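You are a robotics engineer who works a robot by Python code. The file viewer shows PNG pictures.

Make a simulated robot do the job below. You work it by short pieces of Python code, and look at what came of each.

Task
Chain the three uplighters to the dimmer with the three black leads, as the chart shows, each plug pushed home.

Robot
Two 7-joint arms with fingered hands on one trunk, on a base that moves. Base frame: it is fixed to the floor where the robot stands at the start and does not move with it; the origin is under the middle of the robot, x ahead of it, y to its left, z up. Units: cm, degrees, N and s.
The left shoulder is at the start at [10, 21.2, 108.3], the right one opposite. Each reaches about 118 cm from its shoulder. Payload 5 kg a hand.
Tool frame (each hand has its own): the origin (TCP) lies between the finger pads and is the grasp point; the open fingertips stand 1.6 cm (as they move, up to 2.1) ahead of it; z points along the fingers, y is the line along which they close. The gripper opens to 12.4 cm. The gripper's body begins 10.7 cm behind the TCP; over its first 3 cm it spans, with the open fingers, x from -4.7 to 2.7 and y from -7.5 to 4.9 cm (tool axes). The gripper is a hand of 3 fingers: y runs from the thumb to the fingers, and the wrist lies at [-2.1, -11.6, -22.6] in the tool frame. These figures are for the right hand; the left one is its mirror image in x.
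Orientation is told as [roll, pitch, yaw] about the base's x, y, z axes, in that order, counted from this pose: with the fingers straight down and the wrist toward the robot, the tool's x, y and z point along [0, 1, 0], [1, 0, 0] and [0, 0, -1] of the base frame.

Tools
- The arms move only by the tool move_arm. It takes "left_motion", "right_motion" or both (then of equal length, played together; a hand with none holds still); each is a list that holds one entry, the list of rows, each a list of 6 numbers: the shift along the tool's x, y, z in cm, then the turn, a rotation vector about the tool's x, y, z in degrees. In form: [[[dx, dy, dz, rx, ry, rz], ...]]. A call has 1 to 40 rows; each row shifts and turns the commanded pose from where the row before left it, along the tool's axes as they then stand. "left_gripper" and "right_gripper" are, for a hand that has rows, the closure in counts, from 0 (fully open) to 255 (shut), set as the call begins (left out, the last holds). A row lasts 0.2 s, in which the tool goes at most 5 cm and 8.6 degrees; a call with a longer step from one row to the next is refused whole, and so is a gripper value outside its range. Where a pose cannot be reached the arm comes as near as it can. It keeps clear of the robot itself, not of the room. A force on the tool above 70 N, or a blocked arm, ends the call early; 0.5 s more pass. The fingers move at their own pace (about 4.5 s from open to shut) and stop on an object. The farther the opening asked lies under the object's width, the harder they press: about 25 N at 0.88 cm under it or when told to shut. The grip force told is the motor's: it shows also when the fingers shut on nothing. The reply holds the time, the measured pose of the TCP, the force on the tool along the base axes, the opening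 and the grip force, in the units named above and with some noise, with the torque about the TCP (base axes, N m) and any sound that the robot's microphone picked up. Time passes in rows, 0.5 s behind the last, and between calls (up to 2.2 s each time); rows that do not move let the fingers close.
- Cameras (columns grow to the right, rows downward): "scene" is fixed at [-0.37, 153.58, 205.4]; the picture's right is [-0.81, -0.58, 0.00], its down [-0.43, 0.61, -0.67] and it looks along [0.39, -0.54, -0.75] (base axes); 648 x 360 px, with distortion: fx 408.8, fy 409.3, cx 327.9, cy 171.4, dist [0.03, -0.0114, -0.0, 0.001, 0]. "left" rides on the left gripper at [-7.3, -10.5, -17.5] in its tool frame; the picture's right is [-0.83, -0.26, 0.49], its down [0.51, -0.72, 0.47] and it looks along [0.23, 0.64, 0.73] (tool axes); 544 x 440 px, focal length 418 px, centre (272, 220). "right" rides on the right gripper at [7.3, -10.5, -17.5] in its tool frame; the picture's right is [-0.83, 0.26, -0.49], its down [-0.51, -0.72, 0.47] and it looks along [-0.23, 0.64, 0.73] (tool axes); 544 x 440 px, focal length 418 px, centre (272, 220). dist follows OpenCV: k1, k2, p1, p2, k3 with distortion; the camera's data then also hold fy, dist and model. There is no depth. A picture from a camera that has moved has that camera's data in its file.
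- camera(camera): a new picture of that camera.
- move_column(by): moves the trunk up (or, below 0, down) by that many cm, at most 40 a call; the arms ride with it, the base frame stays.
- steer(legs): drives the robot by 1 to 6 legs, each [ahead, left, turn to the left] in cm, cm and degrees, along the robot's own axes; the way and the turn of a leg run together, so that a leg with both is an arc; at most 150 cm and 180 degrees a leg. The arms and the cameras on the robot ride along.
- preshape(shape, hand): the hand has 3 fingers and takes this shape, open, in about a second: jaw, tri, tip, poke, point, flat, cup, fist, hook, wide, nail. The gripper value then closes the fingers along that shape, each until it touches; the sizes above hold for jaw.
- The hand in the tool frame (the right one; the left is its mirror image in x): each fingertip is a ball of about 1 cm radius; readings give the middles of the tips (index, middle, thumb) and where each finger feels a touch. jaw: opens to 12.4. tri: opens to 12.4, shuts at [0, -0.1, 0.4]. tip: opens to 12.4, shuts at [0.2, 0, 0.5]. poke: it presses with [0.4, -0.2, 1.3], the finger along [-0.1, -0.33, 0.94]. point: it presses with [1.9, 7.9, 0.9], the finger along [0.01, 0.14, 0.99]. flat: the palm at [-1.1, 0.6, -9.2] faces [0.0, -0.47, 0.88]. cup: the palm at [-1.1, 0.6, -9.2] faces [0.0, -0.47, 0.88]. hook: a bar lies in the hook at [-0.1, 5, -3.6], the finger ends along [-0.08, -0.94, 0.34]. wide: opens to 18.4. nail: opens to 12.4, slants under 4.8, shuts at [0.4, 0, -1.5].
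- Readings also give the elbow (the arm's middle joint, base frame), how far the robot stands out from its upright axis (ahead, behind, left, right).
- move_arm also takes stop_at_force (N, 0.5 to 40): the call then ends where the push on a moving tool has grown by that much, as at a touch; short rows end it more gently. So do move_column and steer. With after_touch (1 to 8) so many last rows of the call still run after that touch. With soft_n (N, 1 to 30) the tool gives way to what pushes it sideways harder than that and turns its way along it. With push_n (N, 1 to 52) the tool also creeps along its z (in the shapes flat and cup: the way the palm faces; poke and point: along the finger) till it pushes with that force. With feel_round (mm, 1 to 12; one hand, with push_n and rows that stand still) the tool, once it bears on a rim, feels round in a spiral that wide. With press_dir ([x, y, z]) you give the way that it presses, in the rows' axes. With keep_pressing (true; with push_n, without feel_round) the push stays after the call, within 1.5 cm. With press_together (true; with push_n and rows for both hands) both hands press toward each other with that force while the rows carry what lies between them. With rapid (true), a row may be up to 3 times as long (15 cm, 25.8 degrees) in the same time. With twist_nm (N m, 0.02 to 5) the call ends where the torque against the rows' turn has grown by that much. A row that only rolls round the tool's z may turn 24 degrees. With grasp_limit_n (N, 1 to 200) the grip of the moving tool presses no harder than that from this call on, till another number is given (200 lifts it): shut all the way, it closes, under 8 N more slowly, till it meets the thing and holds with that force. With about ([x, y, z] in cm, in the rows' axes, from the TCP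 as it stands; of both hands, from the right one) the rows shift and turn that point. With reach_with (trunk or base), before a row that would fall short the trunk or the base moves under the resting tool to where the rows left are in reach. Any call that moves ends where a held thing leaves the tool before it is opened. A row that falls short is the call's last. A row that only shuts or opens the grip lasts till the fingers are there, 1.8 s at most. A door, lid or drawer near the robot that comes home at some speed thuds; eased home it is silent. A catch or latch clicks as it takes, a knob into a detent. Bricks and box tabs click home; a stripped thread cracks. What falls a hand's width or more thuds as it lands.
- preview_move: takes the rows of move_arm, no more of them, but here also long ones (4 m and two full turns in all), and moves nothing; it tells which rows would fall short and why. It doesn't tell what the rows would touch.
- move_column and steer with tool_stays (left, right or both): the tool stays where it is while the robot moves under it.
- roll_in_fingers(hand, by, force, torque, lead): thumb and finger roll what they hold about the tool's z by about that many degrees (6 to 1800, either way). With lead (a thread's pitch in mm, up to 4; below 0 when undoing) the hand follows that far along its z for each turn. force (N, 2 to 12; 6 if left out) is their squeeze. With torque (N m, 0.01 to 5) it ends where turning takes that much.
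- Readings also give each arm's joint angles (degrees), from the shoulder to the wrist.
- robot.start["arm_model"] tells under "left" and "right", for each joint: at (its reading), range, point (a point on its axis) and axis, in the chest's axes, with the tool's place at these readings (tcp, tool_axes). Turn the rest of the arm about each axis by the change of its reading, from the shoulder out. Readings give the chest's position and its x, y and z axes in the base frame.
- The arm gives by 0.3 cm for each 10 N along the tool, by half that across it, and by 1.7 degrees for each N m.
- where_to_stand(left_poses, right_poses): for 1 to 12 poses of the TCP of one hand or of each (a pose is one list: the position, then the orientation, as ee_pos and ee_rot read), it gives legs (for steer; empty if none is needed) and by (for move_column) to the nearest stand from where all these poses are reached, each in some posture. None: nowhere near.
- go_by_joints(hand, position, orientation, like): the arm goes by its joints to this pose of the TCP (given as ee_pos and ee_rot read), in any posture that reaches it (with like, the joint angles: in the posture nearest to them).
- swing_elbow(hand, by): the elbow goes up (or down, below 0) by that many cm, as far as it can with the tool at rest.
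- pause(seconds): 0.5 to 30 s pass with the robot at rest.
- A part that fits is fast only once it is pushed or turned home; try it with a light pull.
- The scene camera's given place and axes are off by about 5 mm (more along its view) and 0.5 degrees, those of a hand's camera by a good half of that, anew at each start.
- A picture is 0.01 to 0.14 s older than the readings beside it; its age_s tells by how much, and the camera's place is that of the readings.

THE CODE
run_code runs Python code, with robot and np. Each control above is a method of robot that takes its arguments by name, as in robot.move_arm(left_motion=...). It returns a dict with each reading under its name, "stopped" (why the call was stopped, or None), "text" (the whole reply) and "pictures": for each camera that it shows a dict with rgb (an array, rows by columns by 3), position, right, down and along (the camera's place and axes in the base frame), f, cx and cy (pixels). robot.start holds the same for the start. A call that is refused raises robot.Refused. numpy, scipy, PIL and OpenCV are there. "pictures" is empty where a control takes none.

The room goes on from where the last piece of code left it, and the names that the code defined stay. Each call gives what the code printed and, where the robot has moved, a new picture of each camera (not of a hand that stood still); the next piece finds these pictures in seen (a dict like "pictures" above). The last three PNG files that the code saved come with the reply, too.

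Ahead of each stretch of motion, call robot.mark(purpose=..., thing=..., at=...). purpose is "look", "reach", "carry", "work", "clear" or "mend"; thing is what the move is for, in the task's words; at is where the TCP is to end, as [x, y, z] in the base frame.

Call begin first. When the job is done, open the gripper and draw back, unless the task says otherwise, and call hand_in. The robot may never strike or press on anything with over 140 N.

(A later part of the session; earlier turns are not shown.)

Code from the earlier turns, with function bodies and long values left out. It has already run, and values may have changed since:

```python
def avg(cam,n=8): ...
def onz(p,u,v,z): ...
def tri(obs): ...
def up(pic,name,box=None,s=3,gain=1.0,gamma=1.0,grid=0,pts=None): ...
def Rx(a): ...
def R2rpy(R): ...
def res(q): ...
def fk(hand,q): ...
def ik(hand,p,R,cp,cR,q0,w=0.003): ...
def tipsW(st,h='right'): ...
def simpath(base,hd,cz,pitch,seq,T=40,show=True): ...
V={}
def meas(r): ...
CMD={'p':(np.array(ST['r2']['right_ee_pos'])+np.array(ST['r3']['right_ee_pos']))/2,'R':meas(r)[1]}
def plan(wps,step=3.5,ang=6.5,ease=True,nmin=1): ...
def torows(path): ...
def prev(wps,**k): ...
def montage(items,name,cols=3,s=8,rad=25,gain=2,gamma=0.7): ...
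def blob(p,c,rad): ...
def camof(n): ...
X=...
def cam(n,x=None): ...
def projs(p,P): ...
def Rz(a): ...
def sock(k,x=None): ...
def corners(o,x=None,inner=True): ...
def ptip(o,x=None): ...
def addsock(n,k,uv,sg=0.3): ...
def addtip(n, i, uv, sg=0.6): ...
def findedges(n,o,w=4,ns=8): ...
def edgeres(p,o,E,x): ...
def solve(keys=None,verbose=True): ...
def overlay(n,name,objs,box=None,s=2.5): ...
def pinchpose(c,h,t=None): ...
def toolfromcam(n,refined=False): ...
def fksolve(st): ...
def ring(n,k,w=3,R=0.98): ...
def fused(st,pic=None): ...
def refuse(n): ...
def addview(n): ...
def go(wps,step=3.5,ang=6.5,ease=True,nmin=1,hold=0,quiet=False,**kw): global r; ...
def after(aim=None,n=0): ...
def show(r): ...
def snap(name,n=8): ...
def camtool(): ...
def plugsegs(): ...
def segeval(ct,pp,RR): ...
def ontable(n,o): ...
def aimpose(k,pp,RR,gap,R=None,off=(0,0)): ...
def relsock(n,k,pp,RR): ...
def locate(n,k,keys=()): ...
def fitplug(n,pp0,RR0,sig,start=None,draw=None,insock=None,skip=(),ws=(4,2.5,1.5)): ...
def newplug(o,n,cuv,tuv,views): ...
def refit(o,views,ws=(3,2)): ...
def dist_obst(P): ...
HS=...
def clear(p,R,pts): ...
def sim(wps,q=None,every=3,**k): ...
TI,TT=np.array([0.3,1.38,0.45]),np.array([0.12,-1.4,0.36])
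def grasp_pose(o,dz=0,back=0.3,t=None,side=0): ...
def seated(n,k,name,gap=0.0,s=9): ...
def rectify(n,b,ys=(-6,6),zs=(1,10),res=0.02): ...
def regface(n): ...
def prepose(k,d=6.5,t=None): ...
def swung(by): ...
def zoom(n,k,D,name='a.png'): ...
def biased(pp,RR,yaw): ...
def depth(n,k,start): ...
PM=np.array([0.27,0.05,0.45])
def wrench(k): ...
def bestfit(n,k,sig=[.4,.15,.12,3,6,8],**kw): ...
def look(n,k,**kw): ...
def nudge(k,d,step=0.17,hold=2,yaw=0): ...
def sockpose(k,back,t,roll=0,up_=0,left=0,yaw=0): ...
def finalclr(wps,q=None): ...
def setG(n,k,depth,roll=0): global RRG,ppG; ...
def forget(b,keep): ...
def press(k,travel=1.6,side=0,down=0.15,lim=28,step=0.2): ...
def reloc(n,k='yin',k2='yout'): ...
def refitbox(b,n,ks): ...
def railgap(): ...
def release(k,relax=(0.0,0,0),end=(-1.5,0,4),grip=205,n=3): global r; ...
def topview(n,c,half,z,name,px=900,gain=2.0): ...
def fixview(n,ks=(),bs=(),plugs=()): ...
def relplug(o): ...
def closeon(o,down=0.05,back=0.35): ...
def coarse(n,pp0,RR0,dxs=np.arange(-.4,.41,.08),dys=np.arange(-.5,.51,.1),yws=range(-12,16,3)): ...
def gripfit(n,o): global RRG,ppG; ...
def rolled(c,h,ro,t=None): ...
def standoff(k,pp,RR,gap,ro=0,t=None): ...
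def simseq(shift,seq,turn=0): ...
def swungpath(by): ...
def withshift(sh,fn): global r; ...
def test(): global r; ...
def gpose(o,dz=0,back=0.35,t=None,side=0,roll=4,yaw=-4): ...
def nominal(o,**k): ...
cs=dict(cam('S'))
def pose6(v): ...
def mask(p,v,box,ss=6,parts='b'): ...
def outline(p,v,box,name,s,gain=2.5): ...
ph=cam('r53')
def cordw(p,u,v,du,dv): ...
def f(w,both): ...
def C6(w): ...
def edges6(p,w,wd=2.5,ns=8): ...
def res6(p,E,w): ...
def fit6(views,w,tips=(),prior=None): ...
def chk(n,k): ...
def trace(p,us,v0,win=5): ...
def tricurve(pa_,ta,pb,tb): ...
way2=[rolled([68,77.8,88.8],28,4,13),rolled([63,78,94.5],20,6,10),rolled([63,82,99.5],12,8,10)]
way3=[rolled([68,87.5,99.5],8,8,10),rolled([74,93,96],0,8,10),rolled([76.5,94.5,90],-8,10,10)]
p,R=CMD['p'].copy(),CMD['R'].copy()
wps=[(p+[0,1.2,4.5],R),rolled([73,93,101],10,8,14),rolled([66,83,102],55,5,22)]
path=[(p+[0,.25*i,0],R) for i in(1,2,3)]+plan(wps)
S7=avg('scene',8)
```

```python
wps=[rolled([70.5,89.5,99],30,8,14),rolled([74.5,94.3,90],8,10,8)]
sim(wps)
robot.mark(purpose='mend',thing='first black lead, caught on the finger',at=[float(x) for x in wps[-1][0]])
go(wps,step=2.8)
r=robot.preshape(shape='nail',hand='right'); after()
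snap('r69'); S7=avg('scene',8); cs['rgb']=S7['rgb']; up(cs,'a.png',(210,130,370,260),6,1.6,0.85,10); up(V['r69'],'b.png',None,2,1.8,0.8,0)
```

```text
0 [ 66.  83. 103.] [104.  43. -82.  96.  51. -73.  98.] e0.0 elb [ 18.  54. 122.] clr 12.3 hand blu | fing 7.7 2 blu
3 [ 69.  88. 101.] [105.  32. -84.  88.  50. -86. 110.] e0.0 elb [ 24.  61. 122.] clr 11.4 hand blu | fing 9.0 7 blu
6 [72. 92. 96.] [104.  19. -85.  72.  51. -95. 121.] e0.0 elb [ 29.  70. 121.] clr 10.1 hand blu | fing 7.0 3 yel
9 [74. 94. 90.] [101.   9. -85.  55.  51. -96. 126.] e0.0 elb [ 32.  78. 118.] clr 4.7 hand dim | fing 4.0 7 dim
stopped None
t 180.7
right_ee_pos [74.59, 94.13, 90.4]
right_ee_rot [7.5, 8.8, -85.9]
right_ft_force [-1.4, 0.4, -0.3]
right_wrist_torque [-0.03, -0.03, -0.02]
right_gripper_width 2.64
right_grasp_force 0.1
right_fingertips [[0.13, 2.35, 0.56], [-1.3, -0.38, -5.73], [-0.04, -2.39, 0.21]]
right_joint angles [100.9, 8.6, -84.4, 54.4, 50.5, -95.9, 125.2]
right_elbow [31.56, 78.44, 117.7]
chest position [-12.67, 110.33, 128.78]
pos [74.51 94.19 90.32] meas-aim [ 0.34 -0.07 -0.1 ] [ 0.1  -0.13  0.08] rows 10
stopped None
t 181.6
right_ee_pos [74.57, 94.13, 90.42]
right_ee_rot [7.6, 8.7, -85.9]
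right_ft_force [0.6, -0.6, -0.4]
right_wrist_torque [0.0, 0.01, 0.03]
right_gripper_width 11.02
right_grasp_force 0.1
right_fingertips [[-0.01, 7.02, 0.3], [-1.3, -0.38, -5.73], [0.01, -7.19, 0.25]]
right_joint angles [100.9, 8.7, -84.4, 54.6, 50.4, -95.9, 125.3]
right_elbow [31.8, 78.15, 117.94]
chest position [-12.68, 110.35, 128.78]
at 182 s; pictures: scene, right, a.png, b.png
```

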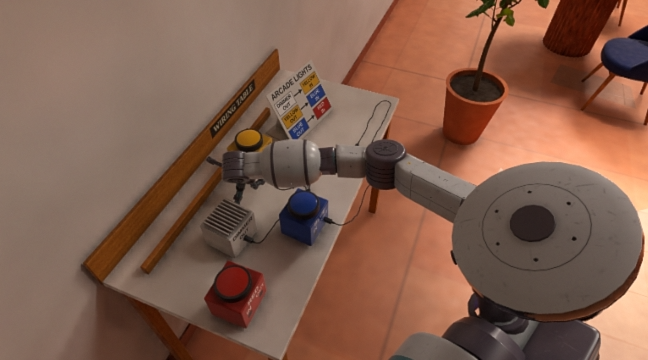

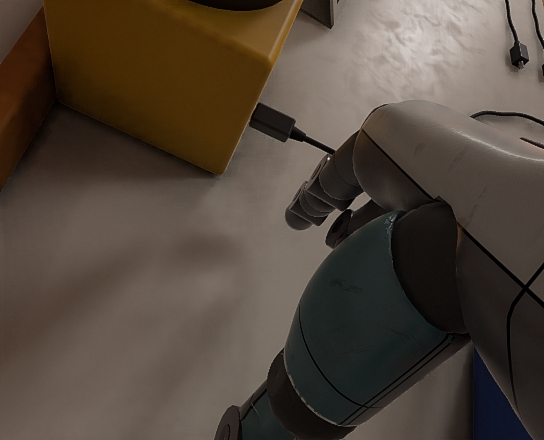

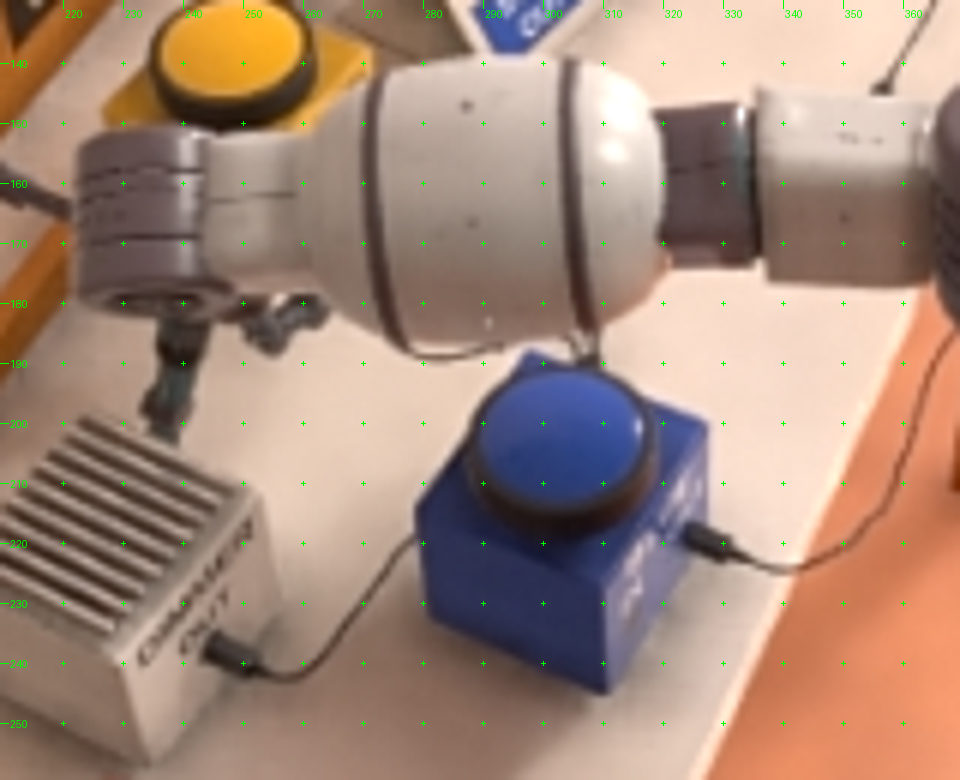

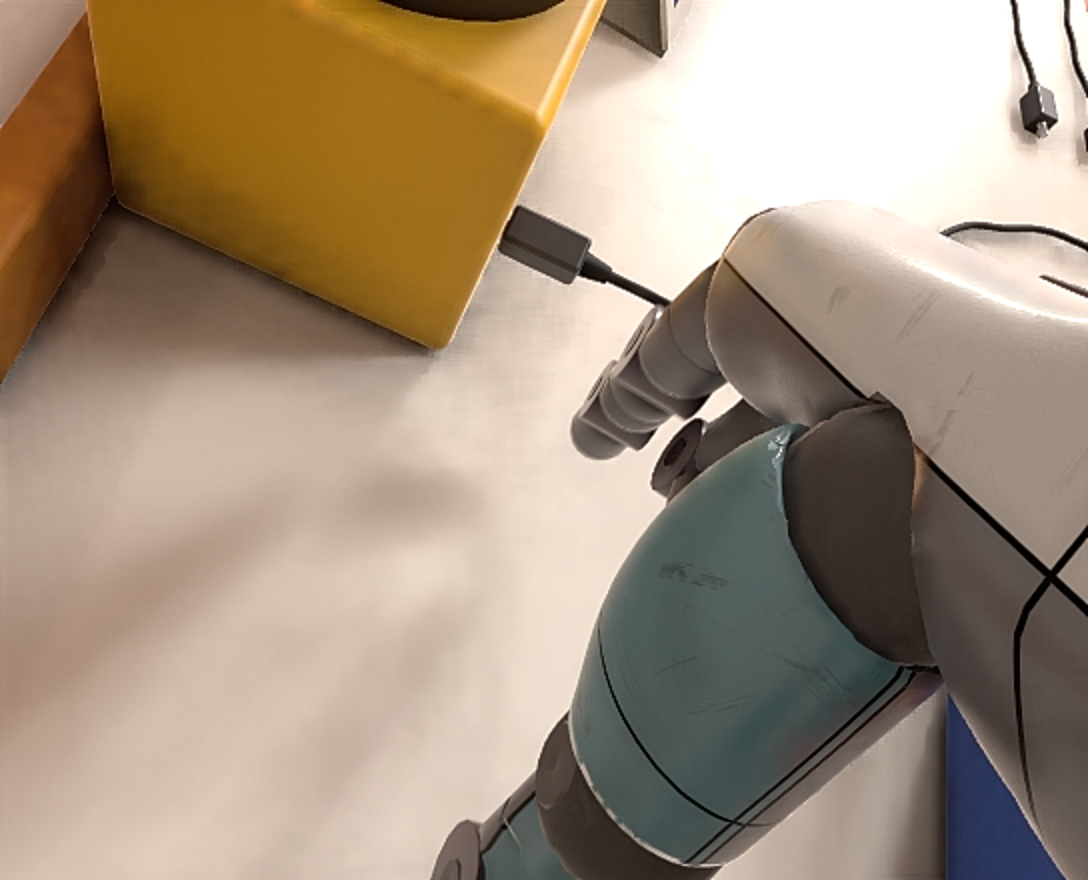

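```python
wps=[rolled([73.5,92.5,99],12,8,10),rolled([67,81,102],55,5,18),rolled([63.5,75,99],85,4,20)]
sim(wps)
robot.mark(purpose='reach',thing='free plug of the second black lead',at=[59.5,80,87])
go(wps,right_gripper=195)
snap('r70'); S7=avg('scene',8); cs['rgb']=S7['rgb']; up(cs,'a.png',(230,130,390,260),6,1.6,0.85,10); up(V['r70'],'b.png',None,2,1.8,0.8,0)
```

```text
0 [74. 94. 92.] [102.   9. -84.  56.  51. -97. 125.] e0.0 elb [ 31.  78. 119.] clr 5.7 hand dim | fing 4.2 7 dim
3 [ 73.  92. 100.] [ 106.   16.  -83.   68.   51. -100.  123.] e0.0 elb [ 31.  73. 122.] clr 12.5 hand dim | fing 8.3 2 dim
6 [ 70.  87. 102.] [106.  29. -83.  84.  50. -89. 110.] e0.0 elb [ 25.  63. 123.] clr 13.0 hand blu | fing 9.7 1 yel
9 [ 67.  81. 102.] [105.  42. -82.  93.  52. -75.  93.] e0.0 elb [ 19.  54. 123.] clr 13.3 hand blu | fing 8.6 2 blu
12 [ 65.  77. 101.] [102.  50. -81.  93.  62. -60.  69.] e0.0 elb [ 13.  50. 122.] clr 14.7 hand blu | fing 9.0 2 blu
15 [63. 75. 99.] [100.  53. -80.  90.  73. -52.  48.] e0.0 elb [ 11.  49. 121.] clr 15.4 hand chart | fing 10.1 2 blu
stopped None
t 185.8
right_ee_pos [63.41, 74.66, 99.28]
right_ee_rot [19.5, 3.6, -9.0]
right_ft_force [-0.9, 0.0, 0.3]
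right_wrist_torque [-0.02, 0.01, -0.01]
right_gripper_width 2.88
right_grasp_force 0.1
right_fingertips [[0.41, 2.53, -1.34], [-1.3, -0.38, -5.73], [0.29, -2.46, -1.59]]
right_joint angles [100.6, 52.7, -80.8, 90.7, 73.1, -52.0, 47.9]
right_elbow [11.04, 48.89, 121.64]
chest position [-12.49, 110.41, 128.88]
pos [63.42 74.73 99.25] meas-aim [ 0.02  0.13 -0.08] [-0.16  0.03  0.15] rows 16
at 186 s; pictures: scene, right, a.png, b.png
```

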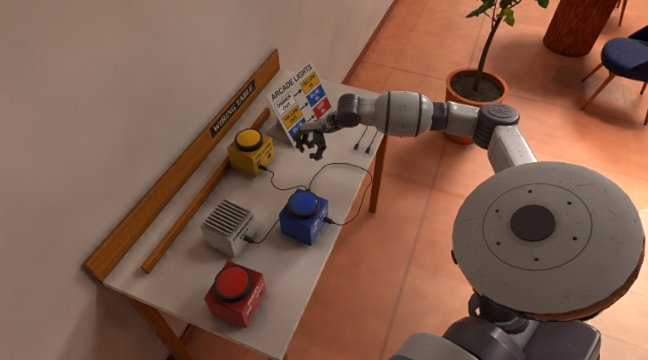

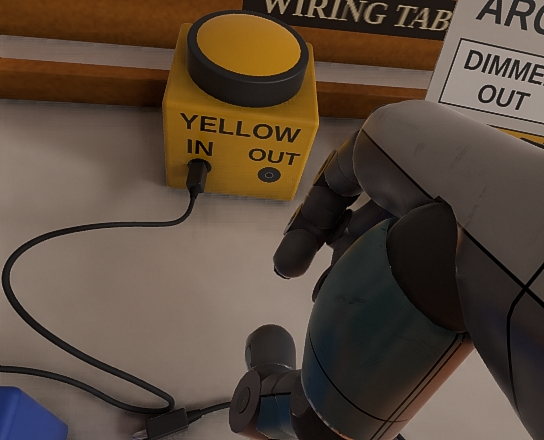

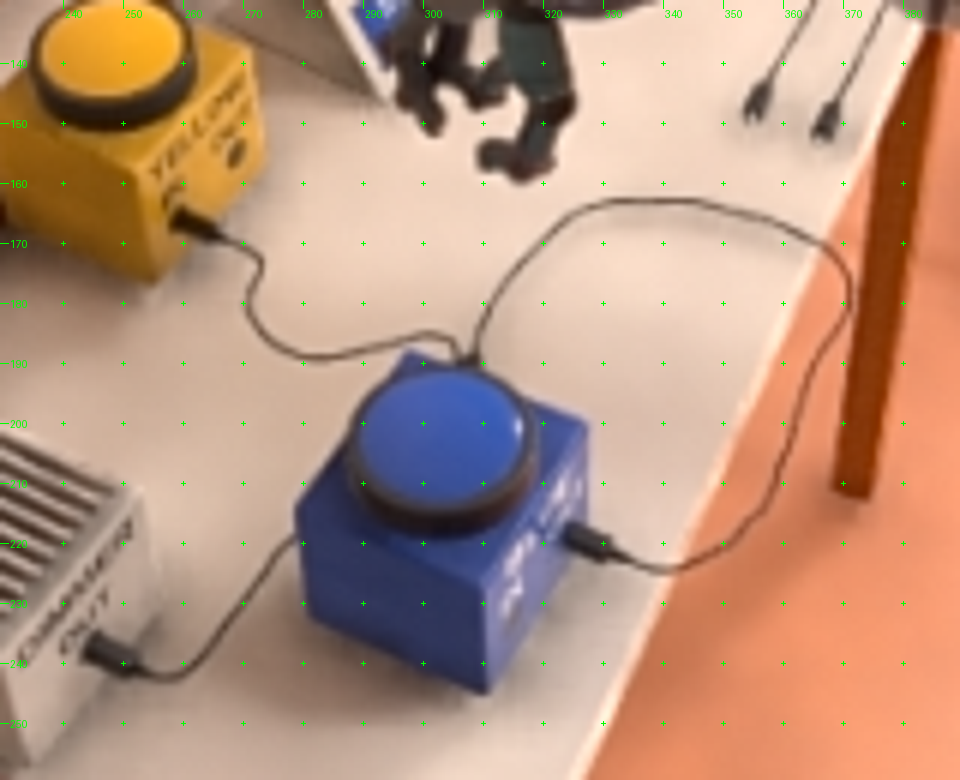

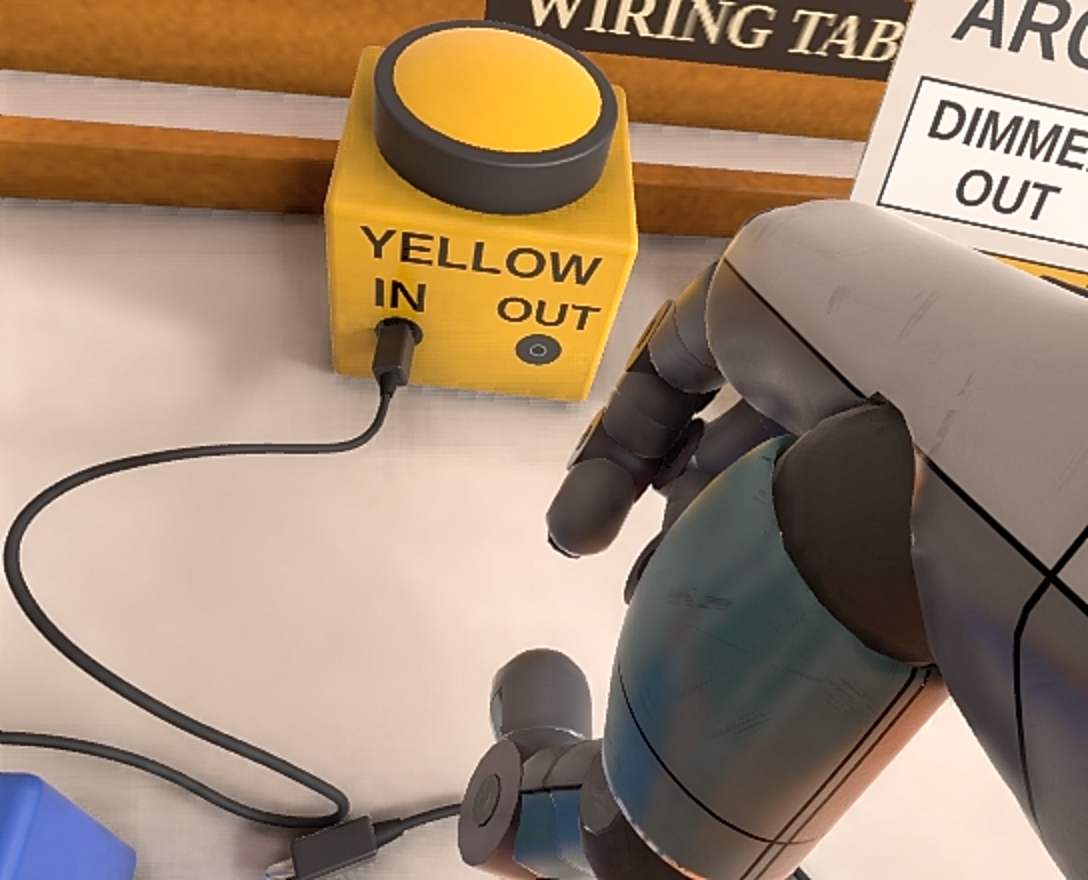

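```python
fixview('r71',ks=['yout'],bs=['yel']); p7=cam('r71'); S7=avg('scene',20); cs['rgb']=S7['rgb']
tw=CMD['p']+np.array(r['right_fingertips'])@CMD['R'].T
up(cs,'a.png',(285,125,335,200),14,1.8,0.8,5,projs(cs,tw))
up(p7,'b.png',(110,180,370,440),4.2,2.6,0.7,20,projs(p7,tw))
w=fit6([p7,ph],np.array([59.55,79.84,85.7,121,0,0]),[],.1)
outline(p7,[w[0],w[1],w[3],w[4],w[5]],np.array([120,380,220,440]),'c.png',10,2)
```

```text
r71 yout shift [ 0.73 -0.69] radius 1.099 inl 49
view [-0.04  0.03  0.05 -0.06 -0.05 -0.02]
[ 59.56  79.89  85.72 118.84   0.44  -4.95] low -0.01 inl 34 37
at 186 s; pictures: a.png, b.png, c.png
```

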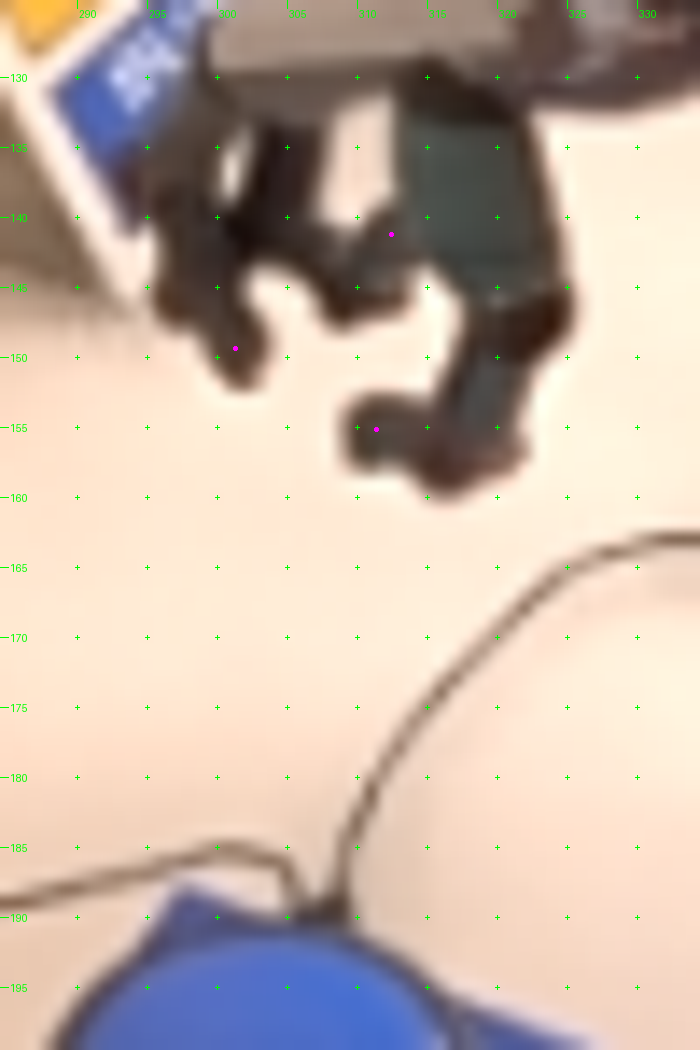

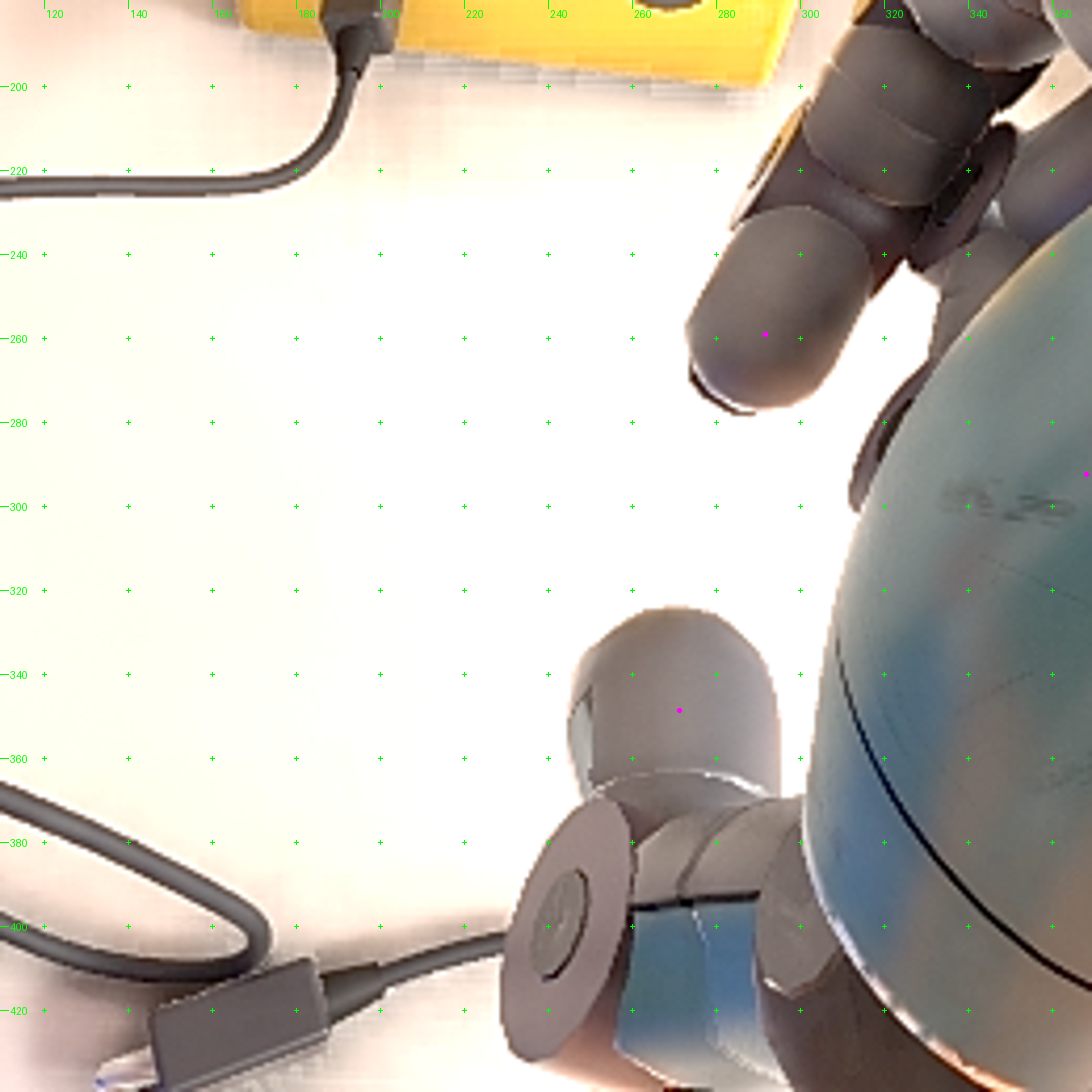

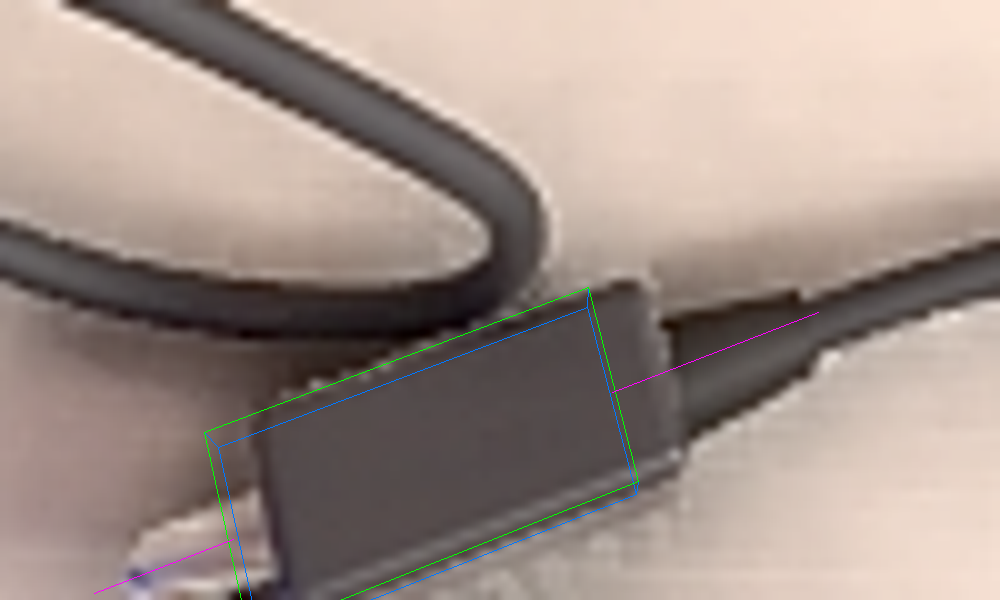

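```python
def tt(uvh,uvs):
    P,e=tri([(p7,*uvh),(cs,*uvs)]); print(uvh,P,e,'tool',CMD['R'].T@(P-CMD['p'])); return P
tt((271,348.5),(311.3,155.1)); tt((271,397),(318.3,156.3)); tt((243,399),(316.2,157.2)); tt((308,231),(297.8,145.2)); tt((330,195),(296,138)); tt((334,290),(309.5,144.8)); tt((352,228),(302.5,140.5))
newplug('B1n','r71',(167,424),(134,437.5),['r71'])
for uv in [(172,403),(160,393),(140,382.5),(120,373)]:
    for z in(85.2,86,87,88,89): P=onz(p7,*uv,z); print(uv,P,projs(cs,P)[0],Rz(X['B1n'][2]).T@(P-[*X['B1n'][:2],85]))
for uv in [(165,410),(150,411),(130,407),(110,399)]: P=onz(p7,*uv,85.25); print(uv,Rz(X['B1n'][2]).T@(P-[*X['B1n'][:2],85]))
```

```text
(271, 348.5) [ 61.04  74.91 100.95] [0.01, 0.01] tool [ 0.32 -2.46 -1.61]
(271, 397) [ 58.6   74.63 101.69] [0.32, 0.32] tool [-0.1  -4.87 -2.38]
(243, 399) [ 58.38  75.83 102.36] [0.14, 0.14] tool [ 1.21 -5.31 -2.6 ]
(308, 231) [ 67.97  73.59 100.59] [0.16, 0.16] tool [ 0.13  4.61 -1.76]
(330, 195) [ 69.11  72.93 102.78] [0.33, 0.33] tool [ 0.45  5.69 -4.05]
(334, 290) [ 63.36  72.75 102.93] [0.03, 0.03] tool [-0.64  0.04 -4.21]
(352, 228) [ 67.41  71.67 101.99] [0.07, 0.07] tool [-1.27  4.26 -3.72]
B1n [ 59.79  79.55 119.46] inl 14 18
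(172, 403) [61.22 79.64 85.2 ] [304.4  191.53] [-0.63 -1.29  0.2 ]
(172, 403) [61.07 79.58 86.  ] [304.74 190.27] [-0.6  -1.13  1.  ]
(172, 403) [60.88 79.51 87.  ] [305.17 188.68] [-0.57 -0.93  2.  ]
(172, 403) [60.69 79.43 88.  ] [305.6  187.08] [-0.54 -0.73  3.  ]
(172, 403) [60.51 79.36 89.  ] [306.04 185.46] [-0.51 -0.53  4.  ]
(160, 393) [61.76 80.66 85.2 ] [301.58 192.63] [ 0.   -2.26  0.2 ]
(160, 393) [61.6  80.58 86.  ] [301.97 191.35] [ 0.01 -2.08  1.  ]
(160, 393) [61.39 80.48 87.  ] [302.47 189.73] [ 0.02 -1.85  2.  ]
(160, 393) [61.19 80.37 88.  ] [302.98 188.09] [ 0.03 -1.62  3.  ]
(160, 393) [60.98 80.27 89.  ] [303.49 186.44] [ 0.04 -1.39  4.  ]
(140, 382.5) [62.25 82.29 85.2 ] [297.86 194.82] [ 1.17 -3.49  0.2 ]
(140, 382.5) [62.08 82.16 86.  ] [298.33 193.49] [ 1.15 -3.28  1.  ]
(140, 382.5) [61.86 82.01 87.  ] [298.93 191.81] [ 1.13 -3.01  2.  ]
(140, 382.5) [61.64 81.86 88.  ] [299.53 190.11] [ 1.11 -2.75  3.  ]
(140, 382.5) [61.42 81.71 89.  ] [300.14 188.39] [ 1.08 -2.48  4.  ]
(120, 373) [62.68 83.9  85.2 ] [294.25 197.11] [ 2.37 -4.66  0.2 ]
(120, 373) [62.5  83.74 86.  ] [294.8  195.72] [ 2.32 -4.42  1.  ]
(120, 373) [62.27 83.54 87.  ] [295.49 193.98] [ 2.26 -4.12  2.  ]
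(120, 373) [62.03 83.34 88.  ] [296.19 192.21] [ 2.2  -3.82  3.  ]
(120, 373) [61.8  83.14 89.  ] [296.89 190.43] [ 2.14 -3.52  4.  ]
(165, 410) [-0.04 -0.99  0.25]
(150, 411) [ 0.96 -1.3   0.25]
(130, 407) [ 2.19 -2.06  0.25]
(110, 399) [ 3.37 -3.08  0.25]
at 186 s; pictures: none, as the robot has not moved
```

```python
TIP=dict(TI=TI.copy(),TT=TT.copy(),PM=PM.copy(),HS=HS.copy())
HSn=HS.copy(); HSn[0]=[0.35,0,-1.2,1.0]; HSn[1]=[0.4,2,-1.35,1.0]; HSn[2]=[0,-4.6,-2.45,1.6]; HSn[3]=[0.4,5.2,-3.3,1.7]; HSn[5]=[-1.3,4,-3.7,1.5]; HSn[7]=[-0.2,-6,-6,2.0]
NAIL=dict(TI=np.array([0.42,1.8,-1.37]),TT=np.array([0.32,-1.8,-1.49]),PM=np.array([0.37,0.05,-1.43]),HS=HSn)
globals().update(NAIL)
def npose(o,along,left,h,t=22,roll=0,yaw=-4):
    x,y,hd=X[o]; R=Rz(hd)@Rx(roll)@Rz(yaw)@pinchpose([0,0,0],0,t)[1]
    return np.array([x,y,X['zt'][0]])+Rz(hd)@[along,left,h]-R@PM,R
print(sock('rin'),sock('bin'),sock('yout'))
app=[npose('B1n',-4.5,1.3,5),npose('B1n',-3,1.3,2.9)]
def carryR(ro,t,yaw): return [npose('B1n',-2.5,0.5,4),rolled([50,74,93],85,3,t),rolled([37,84,94],50,6,t),rolled([34,104,94],25,ro,t),rolled([37,122,91],10,ro,t),sockpose('rin',4.2,t,ro,.2,0,yaw),sockpose('rin',1.7,t,ro,.2,0,yaw)]
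for by in(0,-15,-25,-32):
    q=swung(by); print('== swing',by,q); sv=dict(CMD)
    q=sim(app+[npose('B1n',-.5,0,1.1)],q=q,every=99); CMD['p'],CMD['R']=npose('B1n',-.5,0,1.1)
    q=sim(carryR(10,24,-4),q=q,every=8); CMD.update(sv)
```

```text
[ 44.98 126.75  88.93] [46.01 94.08 88.93] [81.7  75.54 88.93]
== swing 0 [100.6  52.7 -80.8  90.7  73.1 -52.   47.9]
0 [63. 75. 99.] [100.  53. -81.  90.  75. -51.  44.] e0.0 elb [ 11.  49. 121.] clr 15.1 hand chart | fing 10.6 2 blu
8 [60. 79. 85.] [ 85.  48. -75.  80.  99. -44.  -7.] e0.0 elb [ 12.  52. 113.] clr 6.1 hand table | fing 5.3 1 blu
0 [60. 79. 86.] [ 86.  48. -75.  80. 100. -45.  -7.] e0.0 elb [ 12.  51. 113.] clr 7.3 hand table | fing 6.1 1 blu
8 [44. 76. 92.] [ 80.  71. -73. 122.  46. -51.  83.] e0.0 elb [ -4.  43. 119.] clr 11.4 hand blu | fing 7.6 0 blu
16 [ 34. 100.  93.] [  81.   36.  -82.  138.   29. -115.  149.] e0.0 elb [ 17.  59. 107.] clr 14.2 hand blu | fing 8.2 3 blu
24 [ 40. 126.  88.] [  88.    1.  -91.  102.   40. -115.  172.] e4.5 elb [ 29.  86. 107.] clr 6.1 hand red | fing 4.0 2 red
26 [ 44. 127.  88.] [  89.   -2.  -91.   97.   40. -115.  172.] e2.8 elb [ 30.  88. 108.] clr 2.7 hand red | fing 0.7 0 red
== swing -15 [ 73.84  41.76 -38.11  90.7   57.02 -72.62  37.16]
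0 [63. 75. 99.] [ 73.  42. -38.  90.  59. -72.  34.] e0.0 elb [ 11.  55. 106.] clr 15.1 hand chart | fing 10.6 2 blu
8 [60. 79. 85.] [ 65.  38. -37.  80.  77. -64.  -8.] e0.0 elb [ 10.  58. 101.] clr 6.1 hand table | fing 5.3 1 blu
0 [60. 79. 86.] [ 66.  38. -37.  80.  78. -64.  -8.] e0.0 elb [ 10.  57. 101.] clr 7.3 hand table | fing 6.1 1 blu
8 [44. 76. 92.] [ 42.  55. -24. 122.  45. -68.  63.] e0.0 elb [ -8.  49. 102.] clr 11.4 hand blu | fing 7.6 0 blu
16 [ 34. 100.  93.] [  81.   36.  -82.  138.   29. -115.  149.] e0.0 elb [ 17.  59. 107.] clr 14.2 hand blu | fing 8.2 3 blu
24 [ 40. 126.  88.] [  88.    1.  -91.  102.   40. -115.  172.] e4.5 elb [ 29.  86. 107.] clr 6.1 hand red | fing 4.0 2 red
26 [ 44. 127.  88.] [  89.   -2.  -91.   97.   40. -115.  172.] e2.8 elb [ 30.  88. 108.] clr 2.7 hand red | fing 0.7 0 red
== swing -25 [ 63.83  22.7  -10.12  90.7   38.49 -89.33  21.93]
0 [63. 75. 99.] [ 64.  23. -10.  90.  40. -89.  20.] e0.0 elb [14. 67. 97.] clr 15.1 hand chart | fing 10.6 2 blu
8 [60. 79. 85.] [ 56.  21. -10.  80.  58. -81. -15.] e0.0 elb [11. 68. 92.] clr 6.1 hand table | fing 5.3 1 blu
0 [60. 79. 86.] [ 57.  22. -10.  80.  58. -82. -15.] e0.0 elb [11. 68. 93.] clr 7.3 hand table | fing 6.1 1 blu
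8 [44. 76. 92.] [ 35.  22.   3. 122.  32. -91.  35.] e0.0 elb [-5. 69. 85.] clr 11.4 hand blu | fing 7.6 0 blu
16 [ 34. 100.  93.] [  28.   -1.  -30.  138.  -29. -115.   74.] e0.0 elb [-7. 91. 81.] clr 14.2 hand blu | fing 8.2 3 blu
24 [ 40. 126.  88.] [  32.  -23.  -48.  103.  -50. -115.  108.] e0.6 elb [ -2. 109.  86.] clr 6.1 hand red | fing 4.0 2 red
26 [ 44. 127.  88.] [  37.  -23.  -48.   98.  -46. -115.  111.] e0.8 elb [  2. 108.  87.] clr 2.7 hand red | fing 0.7 0 red
== swing -32 [ 63.39   6.38   7.55  90.78  21.19 -98.1    6.67]
0 [63. 75. 99.] [ 63.   7.   8.  90.  23. -98.   5.] e0.0 elb [18. 78. 94.] clr 12.1 fore0.8 blu | fing 10.6 2 blu
8 [60. 79. 85.] [ 56.   7.   8.  80.  41. -93. -25.] e0.0 elb [13. 79. 90.] clr 6.1 hand table | fing 5.3 1 blu
0 [60. 79. 86.] [ 57.   7.   8.  80.  41. -94. -25.] e0.0 elb [14. 78. 91.] clr 7.3 hand table | fing 6.1 1 blu
8 [44. 76. 92.] [  38.   -0.   17.  122.   18. -102.   13.] e0.0 elb [ 2. 86. 83.] clr 11.4 hand blu | fing 7.6 0 blu
16 [ 34. 100.  93.] [  17.  -23.  -21.  138.  -43. -100.   52.] e0.0 elb [-12. 109.  84.] clr 14.2 hand blu | fing 8.2 3 blu
24 [ 40. 126.  88.] [  32.  -23.  -48.  103.  -50. -115.  108.] e0.6 elb [ -2. 109.  86.] clr 6.1 hand red | fing 4.0 2 red
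26 [ 44. 127.  88.] [  37.  -23.  -48.   98.  -46. -115.  111.] e0.8 elb [  2. 108.  87.] clr 2.7 hand red | fing 0.7 0 red
at 186 s; pictures: none, as the robot has not moved
```

```python
cR=np.array(r['chest axes']).T; cp=np.array(r['chest position'])
def qs(k,t,ro,yaw,q0,dy=0):
    out=[]
    for back in(4.2,1.6):
        p,R=sockpose(k,back,t,ro,.2,0,yaw); q,e,pts=ik('right',p,R,cp+[0,dy,0],cR,np.array(q0,float)); q0=q; b,b2=clear(p,R,pts); out.append((e,q,b,b2))
    print(k,'t',t,'ro',ro,'yaw',yaw,'e %.1f %.1f'%(out[0][0],out[1][0]),out[0][1].round(0),'clr %.1f %s %s'%b,'%.1f %s %s'%b2)
for ro in(12,18,24,30):
    qs('rin',24,ro,-5,[88,1,-91,102,40,-110,165]); qs('rin',24,ro,-5,[35,-15,-45,100,-40,-110,105])
for ro in(12,18,24):
    qs('bin',24,ro,-5,[88,20,-85,120,35,-110,155]); qs('bin',24,ro,-5,[30,-5,-30,125,-30,-110,80])
for ro in(8,16):
    qs('yout',24,ro,-5,[98,20,-85,60,40,-85,120]); qs('yout',24,ro,-5,[65,5,-30,60,10,-100,70])
```

```text
rin t 24 ro 12 yaw -5 e 4.0 2.7 [  86.    0.  -89.  101.   38. -115.  172.] clr 2.6 hand red 0.6 0 red
rin t 24 ro 12 yaw -5 e 0.8 0.9 [  33.  -23.  -48.  102.  -47. -115.  110.] clr 2.6 hand red 0.6 0 red
rin t 24 ro 18 yaw -5 e 2.7 1.5 [  81.    2.  -84.  104.   35. -115.  172.] clr 2.7 hand red 0.6 0 red
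rin t 24 ro 18 yaw -5 e 0.5 0.5 [  33.  -23.  -46.  104.  -42. -115.  112.] clr 2.7 hand red 0.6 0 red
rin t 24 ro 24 yaw -5 e 1.3 0.1 [  77.    3.  -80.  106.   33. -115.  172.] clr 2.9 hand red 0.5 2 red
rin t 24 ro 24 yaw -5 e 0.2 0.0 [  33.  -23.  -44.  106.  -37. -115.  113.] clr 2.9 hand red 0.5 2 red
rin t 24 ro 30 yaw -5 e 0.0 0.0 [  73.    3.  -76.  108.   31. -114.  172.] clr 3.0 hand red 0.4 2 red
rin t 24 ro 30 yaw -5 e 0.0 0.0 [  32.  -23.  -41.  108.  -32. -114.  114.] clr 3.0 hand red 0.4 2 red
bin t 24 ro 12 yaw -5 e 0.1 0.0 [  85.   35.  -85.  123.   38. -115.  172.] clr 2.6 hand blu 0.6 0 blu
bin t 24 ro 12 yaw -5 e 0.0 0.0 [  32.   -8.  -22.  123.  -39. -114.   93.] clr 2.6 hand blu 0.6 0 blu
bin t 24 ro 18 yaw -5 e 0.0 0.0 [  80.   37.  -78.  124.   38. -112.  170.] clr 2.7 hand blu 0.6 0 blu
bin t 24 ro 18 yaw -5 e 0.0 0.0 [  31.   -9.  -18.  124.  -35. -114.   92.] clr 2.7 hand blu 0.6 0 blu
bin t 24 ro 24 yaw -5 e 0.0 0.0 [  79.   39.  -76.  125.   40. -106.  170.] clr 2.9 hand blu 0.5 2 blu
bin t 24 ro 24 yaw -5 e 0.0 0.0 [  31.  -11.  -14.  125.  -30. -114.   92.] clr 2.9 hand blu 0.5 2 blu
yout t 24 ro 8 yaw -5 e 0.0 0.0 [ 96.  23. -82.  60.  38. -82. 133.] clr 2.5 hand yel 0.2 2 yel
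yout t 24 ro 8 yaw -5 e 0.0 0.0 [ 74.   7. -26.  60.  -9. -90. 105.] clr -0.2 fore0.6 blu 0.2 2 yel
yout t 24 ro 16 yaw -5 e 0.0 0.0 [ 95.  25. -78.  60.  43. -80. 131.] clr 2.7 hand yel 0.2 2 yel
yout t 24 ro 16 yaw -5 e 0.0 0.0 [ 74.   7. -21.  60.  -4. -89. 104.] clr 1.4 fore0.6 blu 0.2 2 yel
at 186 s; pictures: none, as the robot has not moved
```

```python
def qp(name,pose,q0,cp_,cR_):
    q,e,pts=ik('right',*pose,cp_,cR_,np.array(q0,float)); b,b2=clear(*pose,pts); print('  ',name,'e %.1f'%e,q.round(0),'elb',pts[3].round(0),'clr %.1f %s %s'%b); return q
for d_ in[(0,0,8),(2,14,0),(3,20,0),(-4,16,0),(2,14,8)]:
    print(d_); c_=cp+d_
    qp('rin',sockpose('rin',4.2,24,15,.2,0,-6),[92,12,-88,102,42,-105,160],c_,cR)
    qp('bin',sockpose('bin',4.2,24,10,.2,0,-6),[92,35,-85,115,42,-100,150],c_,cR)
    qp('yout',sockpose('yout',1.3,24,10,.2,0,-6),[98,25,-85,50,40,-75,120],c_,cR)
    qp('C1',npose('C1',-.5,0,1.1),[90,50,-80,40,90,-40,0],c_,cR); qp('C2',npose('C2',-.5,0,1.1),[90,50,-80,40,90,-40,0],c_,cR)
```

```text
(0, 0, 8)
   rin e 1.1 [  75.   -0.  -87.   97.   27. -115.  172.] elb [ 24.  87. 106.] clr 5.1 hand red
   bin e 0.0 [  79.   33.  -87.  117.   30. -112.  172.] elb [ 17.  61. 112.] clr 5.0 hand blu
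   yout e 0.0 [ 93.  15. -84.  43.  39. -72. 131.] elb [ 28.  73. 120.] clr 2.2 hand yel
   C1 e 0.0 [ 76.  51. -62.  50. 115. -48. -33.] elb [  7.  50. 118.] clr 6.1 hand table
   C2 e 0.0 [ 72.  58. -63.  58. 118. -46. -33.] elb [  2.  47. 119.] clr 6.2 hand table
(2, 14, 0)
   rin e 2.9 [  83.   18.  -86.  118.   37. -115.  172.] elb [ 26.  85. 105.] clr 5.1 hand red
   bin e 0.0 [  86.   52.  -86.  127.   37. -106.  166.] elb [ 11.  64. 113.] clr 5.0 hand blu
   yout e 0.0 [ 97.  28. -81.  51.  43. -73. 123.] elb [ 27.  77. 116.] clr 2.2 hand yel
   C1 e 0.0 [ 88.  46. -58.  19. 116. -68. -50.] elb [ 16.  66. 115.] clr 6.1 hand table
   C2 e 0.0 [ 82.  56. -58.  35. 120. -64. -46.] elb [  8.  62. 114.] clr 6.2 hand table
(3, 20, 0)
   rin e 1.9 [  82.   25.  -85.  124.   37. -115.  172.] elb [ 24.  86. 105.] clr 5.1 hand red
   bin e 0.0 [  86.   60.  -86.  128.   36. -101.  162.] elb [  7.  66. 116.] clr 5.0 hand blu
   yout e 0.0 [ 97.  31. -81.  49.  44. -70. 119.] elb [ 26.  81. 117.] clr 2.2 hand yel
   C1 e 2.6 [ 92.  44. -61.   9. 119. -69. -58.] elb [ 18.  73. 116.] clr 6.1 hand table
   C2 e 1.2 [ 90.  47. -54.   9. 114. -73. -60.] elb [ 16.  72. 116.] clr 6.2 hand table
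(-4, 16, 0)
   rin e 0.0 [  86.   17.  -86.  112.   39. -114.  172.] elb [ 22.  88. 107.] clr 5.1 hand red
   bin e 0.0 [  88.   50.  -85.  119.   38. -102.  160.] elb [  7.  66. 114.] clr 5.0 hand blu
   yout e 0.0 [100.  10. -79.  12.  47. -59. 106.] elb [ 27.  93. 118.] clr 2.2 hand yel
   C1 e 3.8 [ 93.  40. -61.   9. 117. -64. -54.] elb [ 14.  72. 116.] clr 6.1 hand table
   C2 e 2.1 [ 92.  42. -61.   9. 118. -69. -56.] elb [ 13.  70. 116.] clr 6.2 hand table
(2, 14, 8)
   rin e 0.5 [  75.   17.  -87.  113.   27. -115.  172.] elb [ 23.  88. 107.] clr 5.1 hand red
   bin e 0.0 [  81.   50.  -90.  122.   30. -101.  167.] elb [ 11.  65. 118.] clr 5.0 hand blu
   yout e 0.0 [ 93.  24. -82.  43.  42. -66. 124.] elb [ 27.  80. 121.] clr 2.2 hand yel
   C1 e 1.5 [ 86.  40. -59.   9. 121. -64. -59.] elb [ 18.  70. 120.] clr 6.1 hand table
   C2 e 0.0 [ 83.  44. -54.  12. 118. -68. -60.] elb [ 15.  67. 119.] clr 6.2 hand table
at 186 s; pictures: none, as the robot has not moved
```

```python
c_=cp+[0,0,8.5]
for t,ro,yw in[(22,16,-4),(22,20,-4),(22,20,-8),(22,24,-10),(18,18,-6),(26,20,-4)]:
    print(t,ro,yw); qp('rin',sockpose('rin',4.0,t,ro,.2,0,yw),[80,2,-88,102,32,-105,160],c_,cR)
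sv=dict(CMD); rsv=r; r=dict(r); r['chest position']=list(c_); CMD['p']=CMD['p']+[0,0,8.5]
q=sim(app+[npose('B1n',-.5,0,1.1)],every=4); CMD['p'],CMD['R']=npose('B1n',-.5,0,1.1)
q=sim(carryR(20,22,-4),q=q,every=2); CMD.update(sv); r=rsv
```

```text
22 16 -4
   rin e 0.0 [  76.   -0.  -88.   97.   30. -115.  172.] elb [ 24.  87. 108.] clr 4.8 hand red
22 20 -4
   rin e 0.0 [  75.    1.  -87.   99.   30. -112.  172.] elb [ 24.  86. 107.] clr 4.9 hand red
22 20 -8
   rin e 0.0 [  72.    0.  -83.   98.   26. -115.  172.] elb [ 22.  87. 105.] clr 4.8 hand red
22 24 -10
   rin e 0.0 [  69.    1.  -80.   99.   25. -114.  172.] elb [ 21.  87. 103.] clr 4.8 hand red
18 18 -6
   rin e 0.0 [  76.   -0.  -86.   96.   33. -114.  171.] elb [ 24.  87. 108.] clr 4.3 hand red
26 20 -4
   rin e 0.0 [  72.    1.  -85.  100.   24. -113.  172.] elb [ 22.  86. 105.] clr 5.3 hand red
0 [ 63.  75. 106.] [100.  53. -81.  90.  74. -50.  45.] e0.0 elb [ 11.  49. 130.] clr 18.1 hand chart | fing 13.0 3 chart
4 [62. 75. 95.] [ 88.  50. -78.  79.  93. -42.   6.] e0.0 elb [ 11.  51. 123.] clr 14.3 hand blu | fing 10.2 0 blu
8 [60. 78. 85.] [ 80.  45. -74.  73. 102. -41. -16.] e0.0 elb [ 12.  54. 117.] clr 6.6 hand table | fing 6.3 1 blu
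9 [60. 79. 85.] [ 80.  44. -75.  73. 101. -40. -14.] e0.0 elb [ 12.  54. 117.] clr 6.1 hand table | fing 5.3 1 blu
0 [60. 79. 86.] [ 81.  45. -74.  73. 102. -41. -15.] e0.0 elb [ 12.  54. 118.] clr 7.3 hand table | fing 6.1 1 blu
2 [60. 76. 89.] [ 83.  49. -76.  79.  97. -39.  -3.] e0.0 elb [ 10.  51. 120.] clr 10.4 hand table | fing 8.2 1 blu
4 [55. 75. 91.] [ 82.  58. -77.  93.  78. -35.  27.] e0.0 elb [  5.  47. 122.] clr 11.9 hand blu | fing 9.5 0 blu
6 [49. 74. 92.] [ 76.  64. -74. 106.  55. -39.  57.] e0.0 elb [ -1.  45. 123.] clr 11.6 hand blu | fing 9.0 2 blu
8 [44. 77. 92.] [ 69.  67. -70. 118.  37. -49.  84.] e0.0 elb [ -4.  44. 122.] clr 11.2 hand blu | fing 7.5 0 blu
10 [39. 81. 92.] [ 65.  65. -69. 129.  25. -65. 105.] e0.0 elb [ -4.  45. 120.] clr 11.7 hand blu | fing 6.4 3 blu
12 [36. 86. 93.] [ 63.  58. -69. 133.  20. -82. 117.] e0.0 elb [ -1.  48. 116.] clr 12.6 hand blu | fing 6.1 3 blu
14 [35. 93. 93.] [ 62.  48. -69. 134.  20. -95. 127.] e0.0 elb [  3.  53. 111.] clr 12.7 hand blu | fing 7.2 3 blu
16 [ 34. 100.  93.] [  61.   37.  -68.  133.   20. -107.  137.] e0.0 elb [  7.  60. 105.] clr 13.4 hand blu | fing 8.1 3 blu
18 [ 34. 107.  93.] [  62.   26.  -71.  129.   20. -115.  146.] e0.0 elb [ 11.  67. 102.] clr 14.7 hand blu | fing 9.4 3 blu
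20 [ 35. 114.  92.] [  74.   18.  -84.  122.   29. -115.  166.] e0.0 elb [ 20.  72. 107.] clr 14.0 hand table | fing 12.0 0 red
22 [ 36. 121.  90.] [  74.    9.  -86.  112.   30. -115.  172.] e0.6 elb [ 22.  79. 107.] clr 11.2 hand red | fing 8.8 2 red
24 [ 40. 126.  88.] [  73.    2.  -85.  101.   28. -113.  171.] e0.0 elb [ 23.  85. 106.] clr 6.1 hand red | fing 4.0 2 red
26 [ 43. 127.  88.] [  75.    0.  -85.   96.   29. -111.  169.] e0.0 elb [ 24.  87. 107.] clr 2.7 hand red | fing 0.7 2 red
at 186 s; pictures: none, as the robot has not moved
```

```python
robot.mark(purpose='reach',thing='free plug of the second black lead',at=[float(x) for x in npose('B1n',-.5,0,1.1)[0]])
r=robot.move_column(by=8.5,tool_stays='right'); after()
go([npose('B1n',-5,1.0,7),npose('B1n',-3.6,1.0,3.2)],right_gripper=203)
fixview('r72',ks=['yout'],bs=['yel']); p7=cam('r72')
outline(p7,[*X['B1n'],0,0],np.array([130,200,370,400]),'a.png',4.5,2.2); relplug('B1n')
```

```text
stopped None
t 187.8
right_ee_pos [63.47, 74.72, 99.03]
right_ee_rot [19.5, 3.6, -9.2]
right_ft_force [0.0, -0.1, 0.2]
right_wrist_torque [0.01, 0.03, 0.0]
right_gripper_width 2.88
right_grasp_force 0.1
right_fingertips [[0.41, 2.53, -1.34], [-1.3, -0.38, -5.73], [0.29, -2.46, -1.59]]
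right_joint angles [84.7, 46.0, -88.0, 77.7, 76.0, -42.3, 42.6]
right_elbow [10.33, 53.07, 128.68]
chest position [-17.58, 111.13, 137.55]
stopped None
t 190.0
right_ee_pos [60.58, 76.13, 86.93]
right_ee_rot [22.3, -1.3, 23.2]
right_ft_force [-0.5, -0.9, 0.4]
right_wrist_torque [0.0, 0.01, 0.02]
right_gripper_width 2.5
right_grasp_force 0.1
right_fingertips [[0.54, 2.17, -1.6], [-1.3, -0.38, -5.73], [0.33, -2.38, -1.57]]
right_joint angles [69.2, 38.7, -74.1, 58.6, 109.5, -45.8, -25.3]
right_elbow [11.12, 57.7, 118.71]
chest position [-17.74, 111.26, 137.47]
pos [60.61 76.2  86.83] meas-aim [0.01 0.11 0.09] [ 0.27 -0.03 -0.02] rows 9
r72 yout shift [0.92 0.04] radius 1.089 inl 28
view [-0.03 -0.01  0.03  0.01 -0.05 -0.01]
index [-3.6  -1.2   3.54] thumb [-3.29  3.34  3.33]
at 190 s; pictures: scene, right, left, a.png
```

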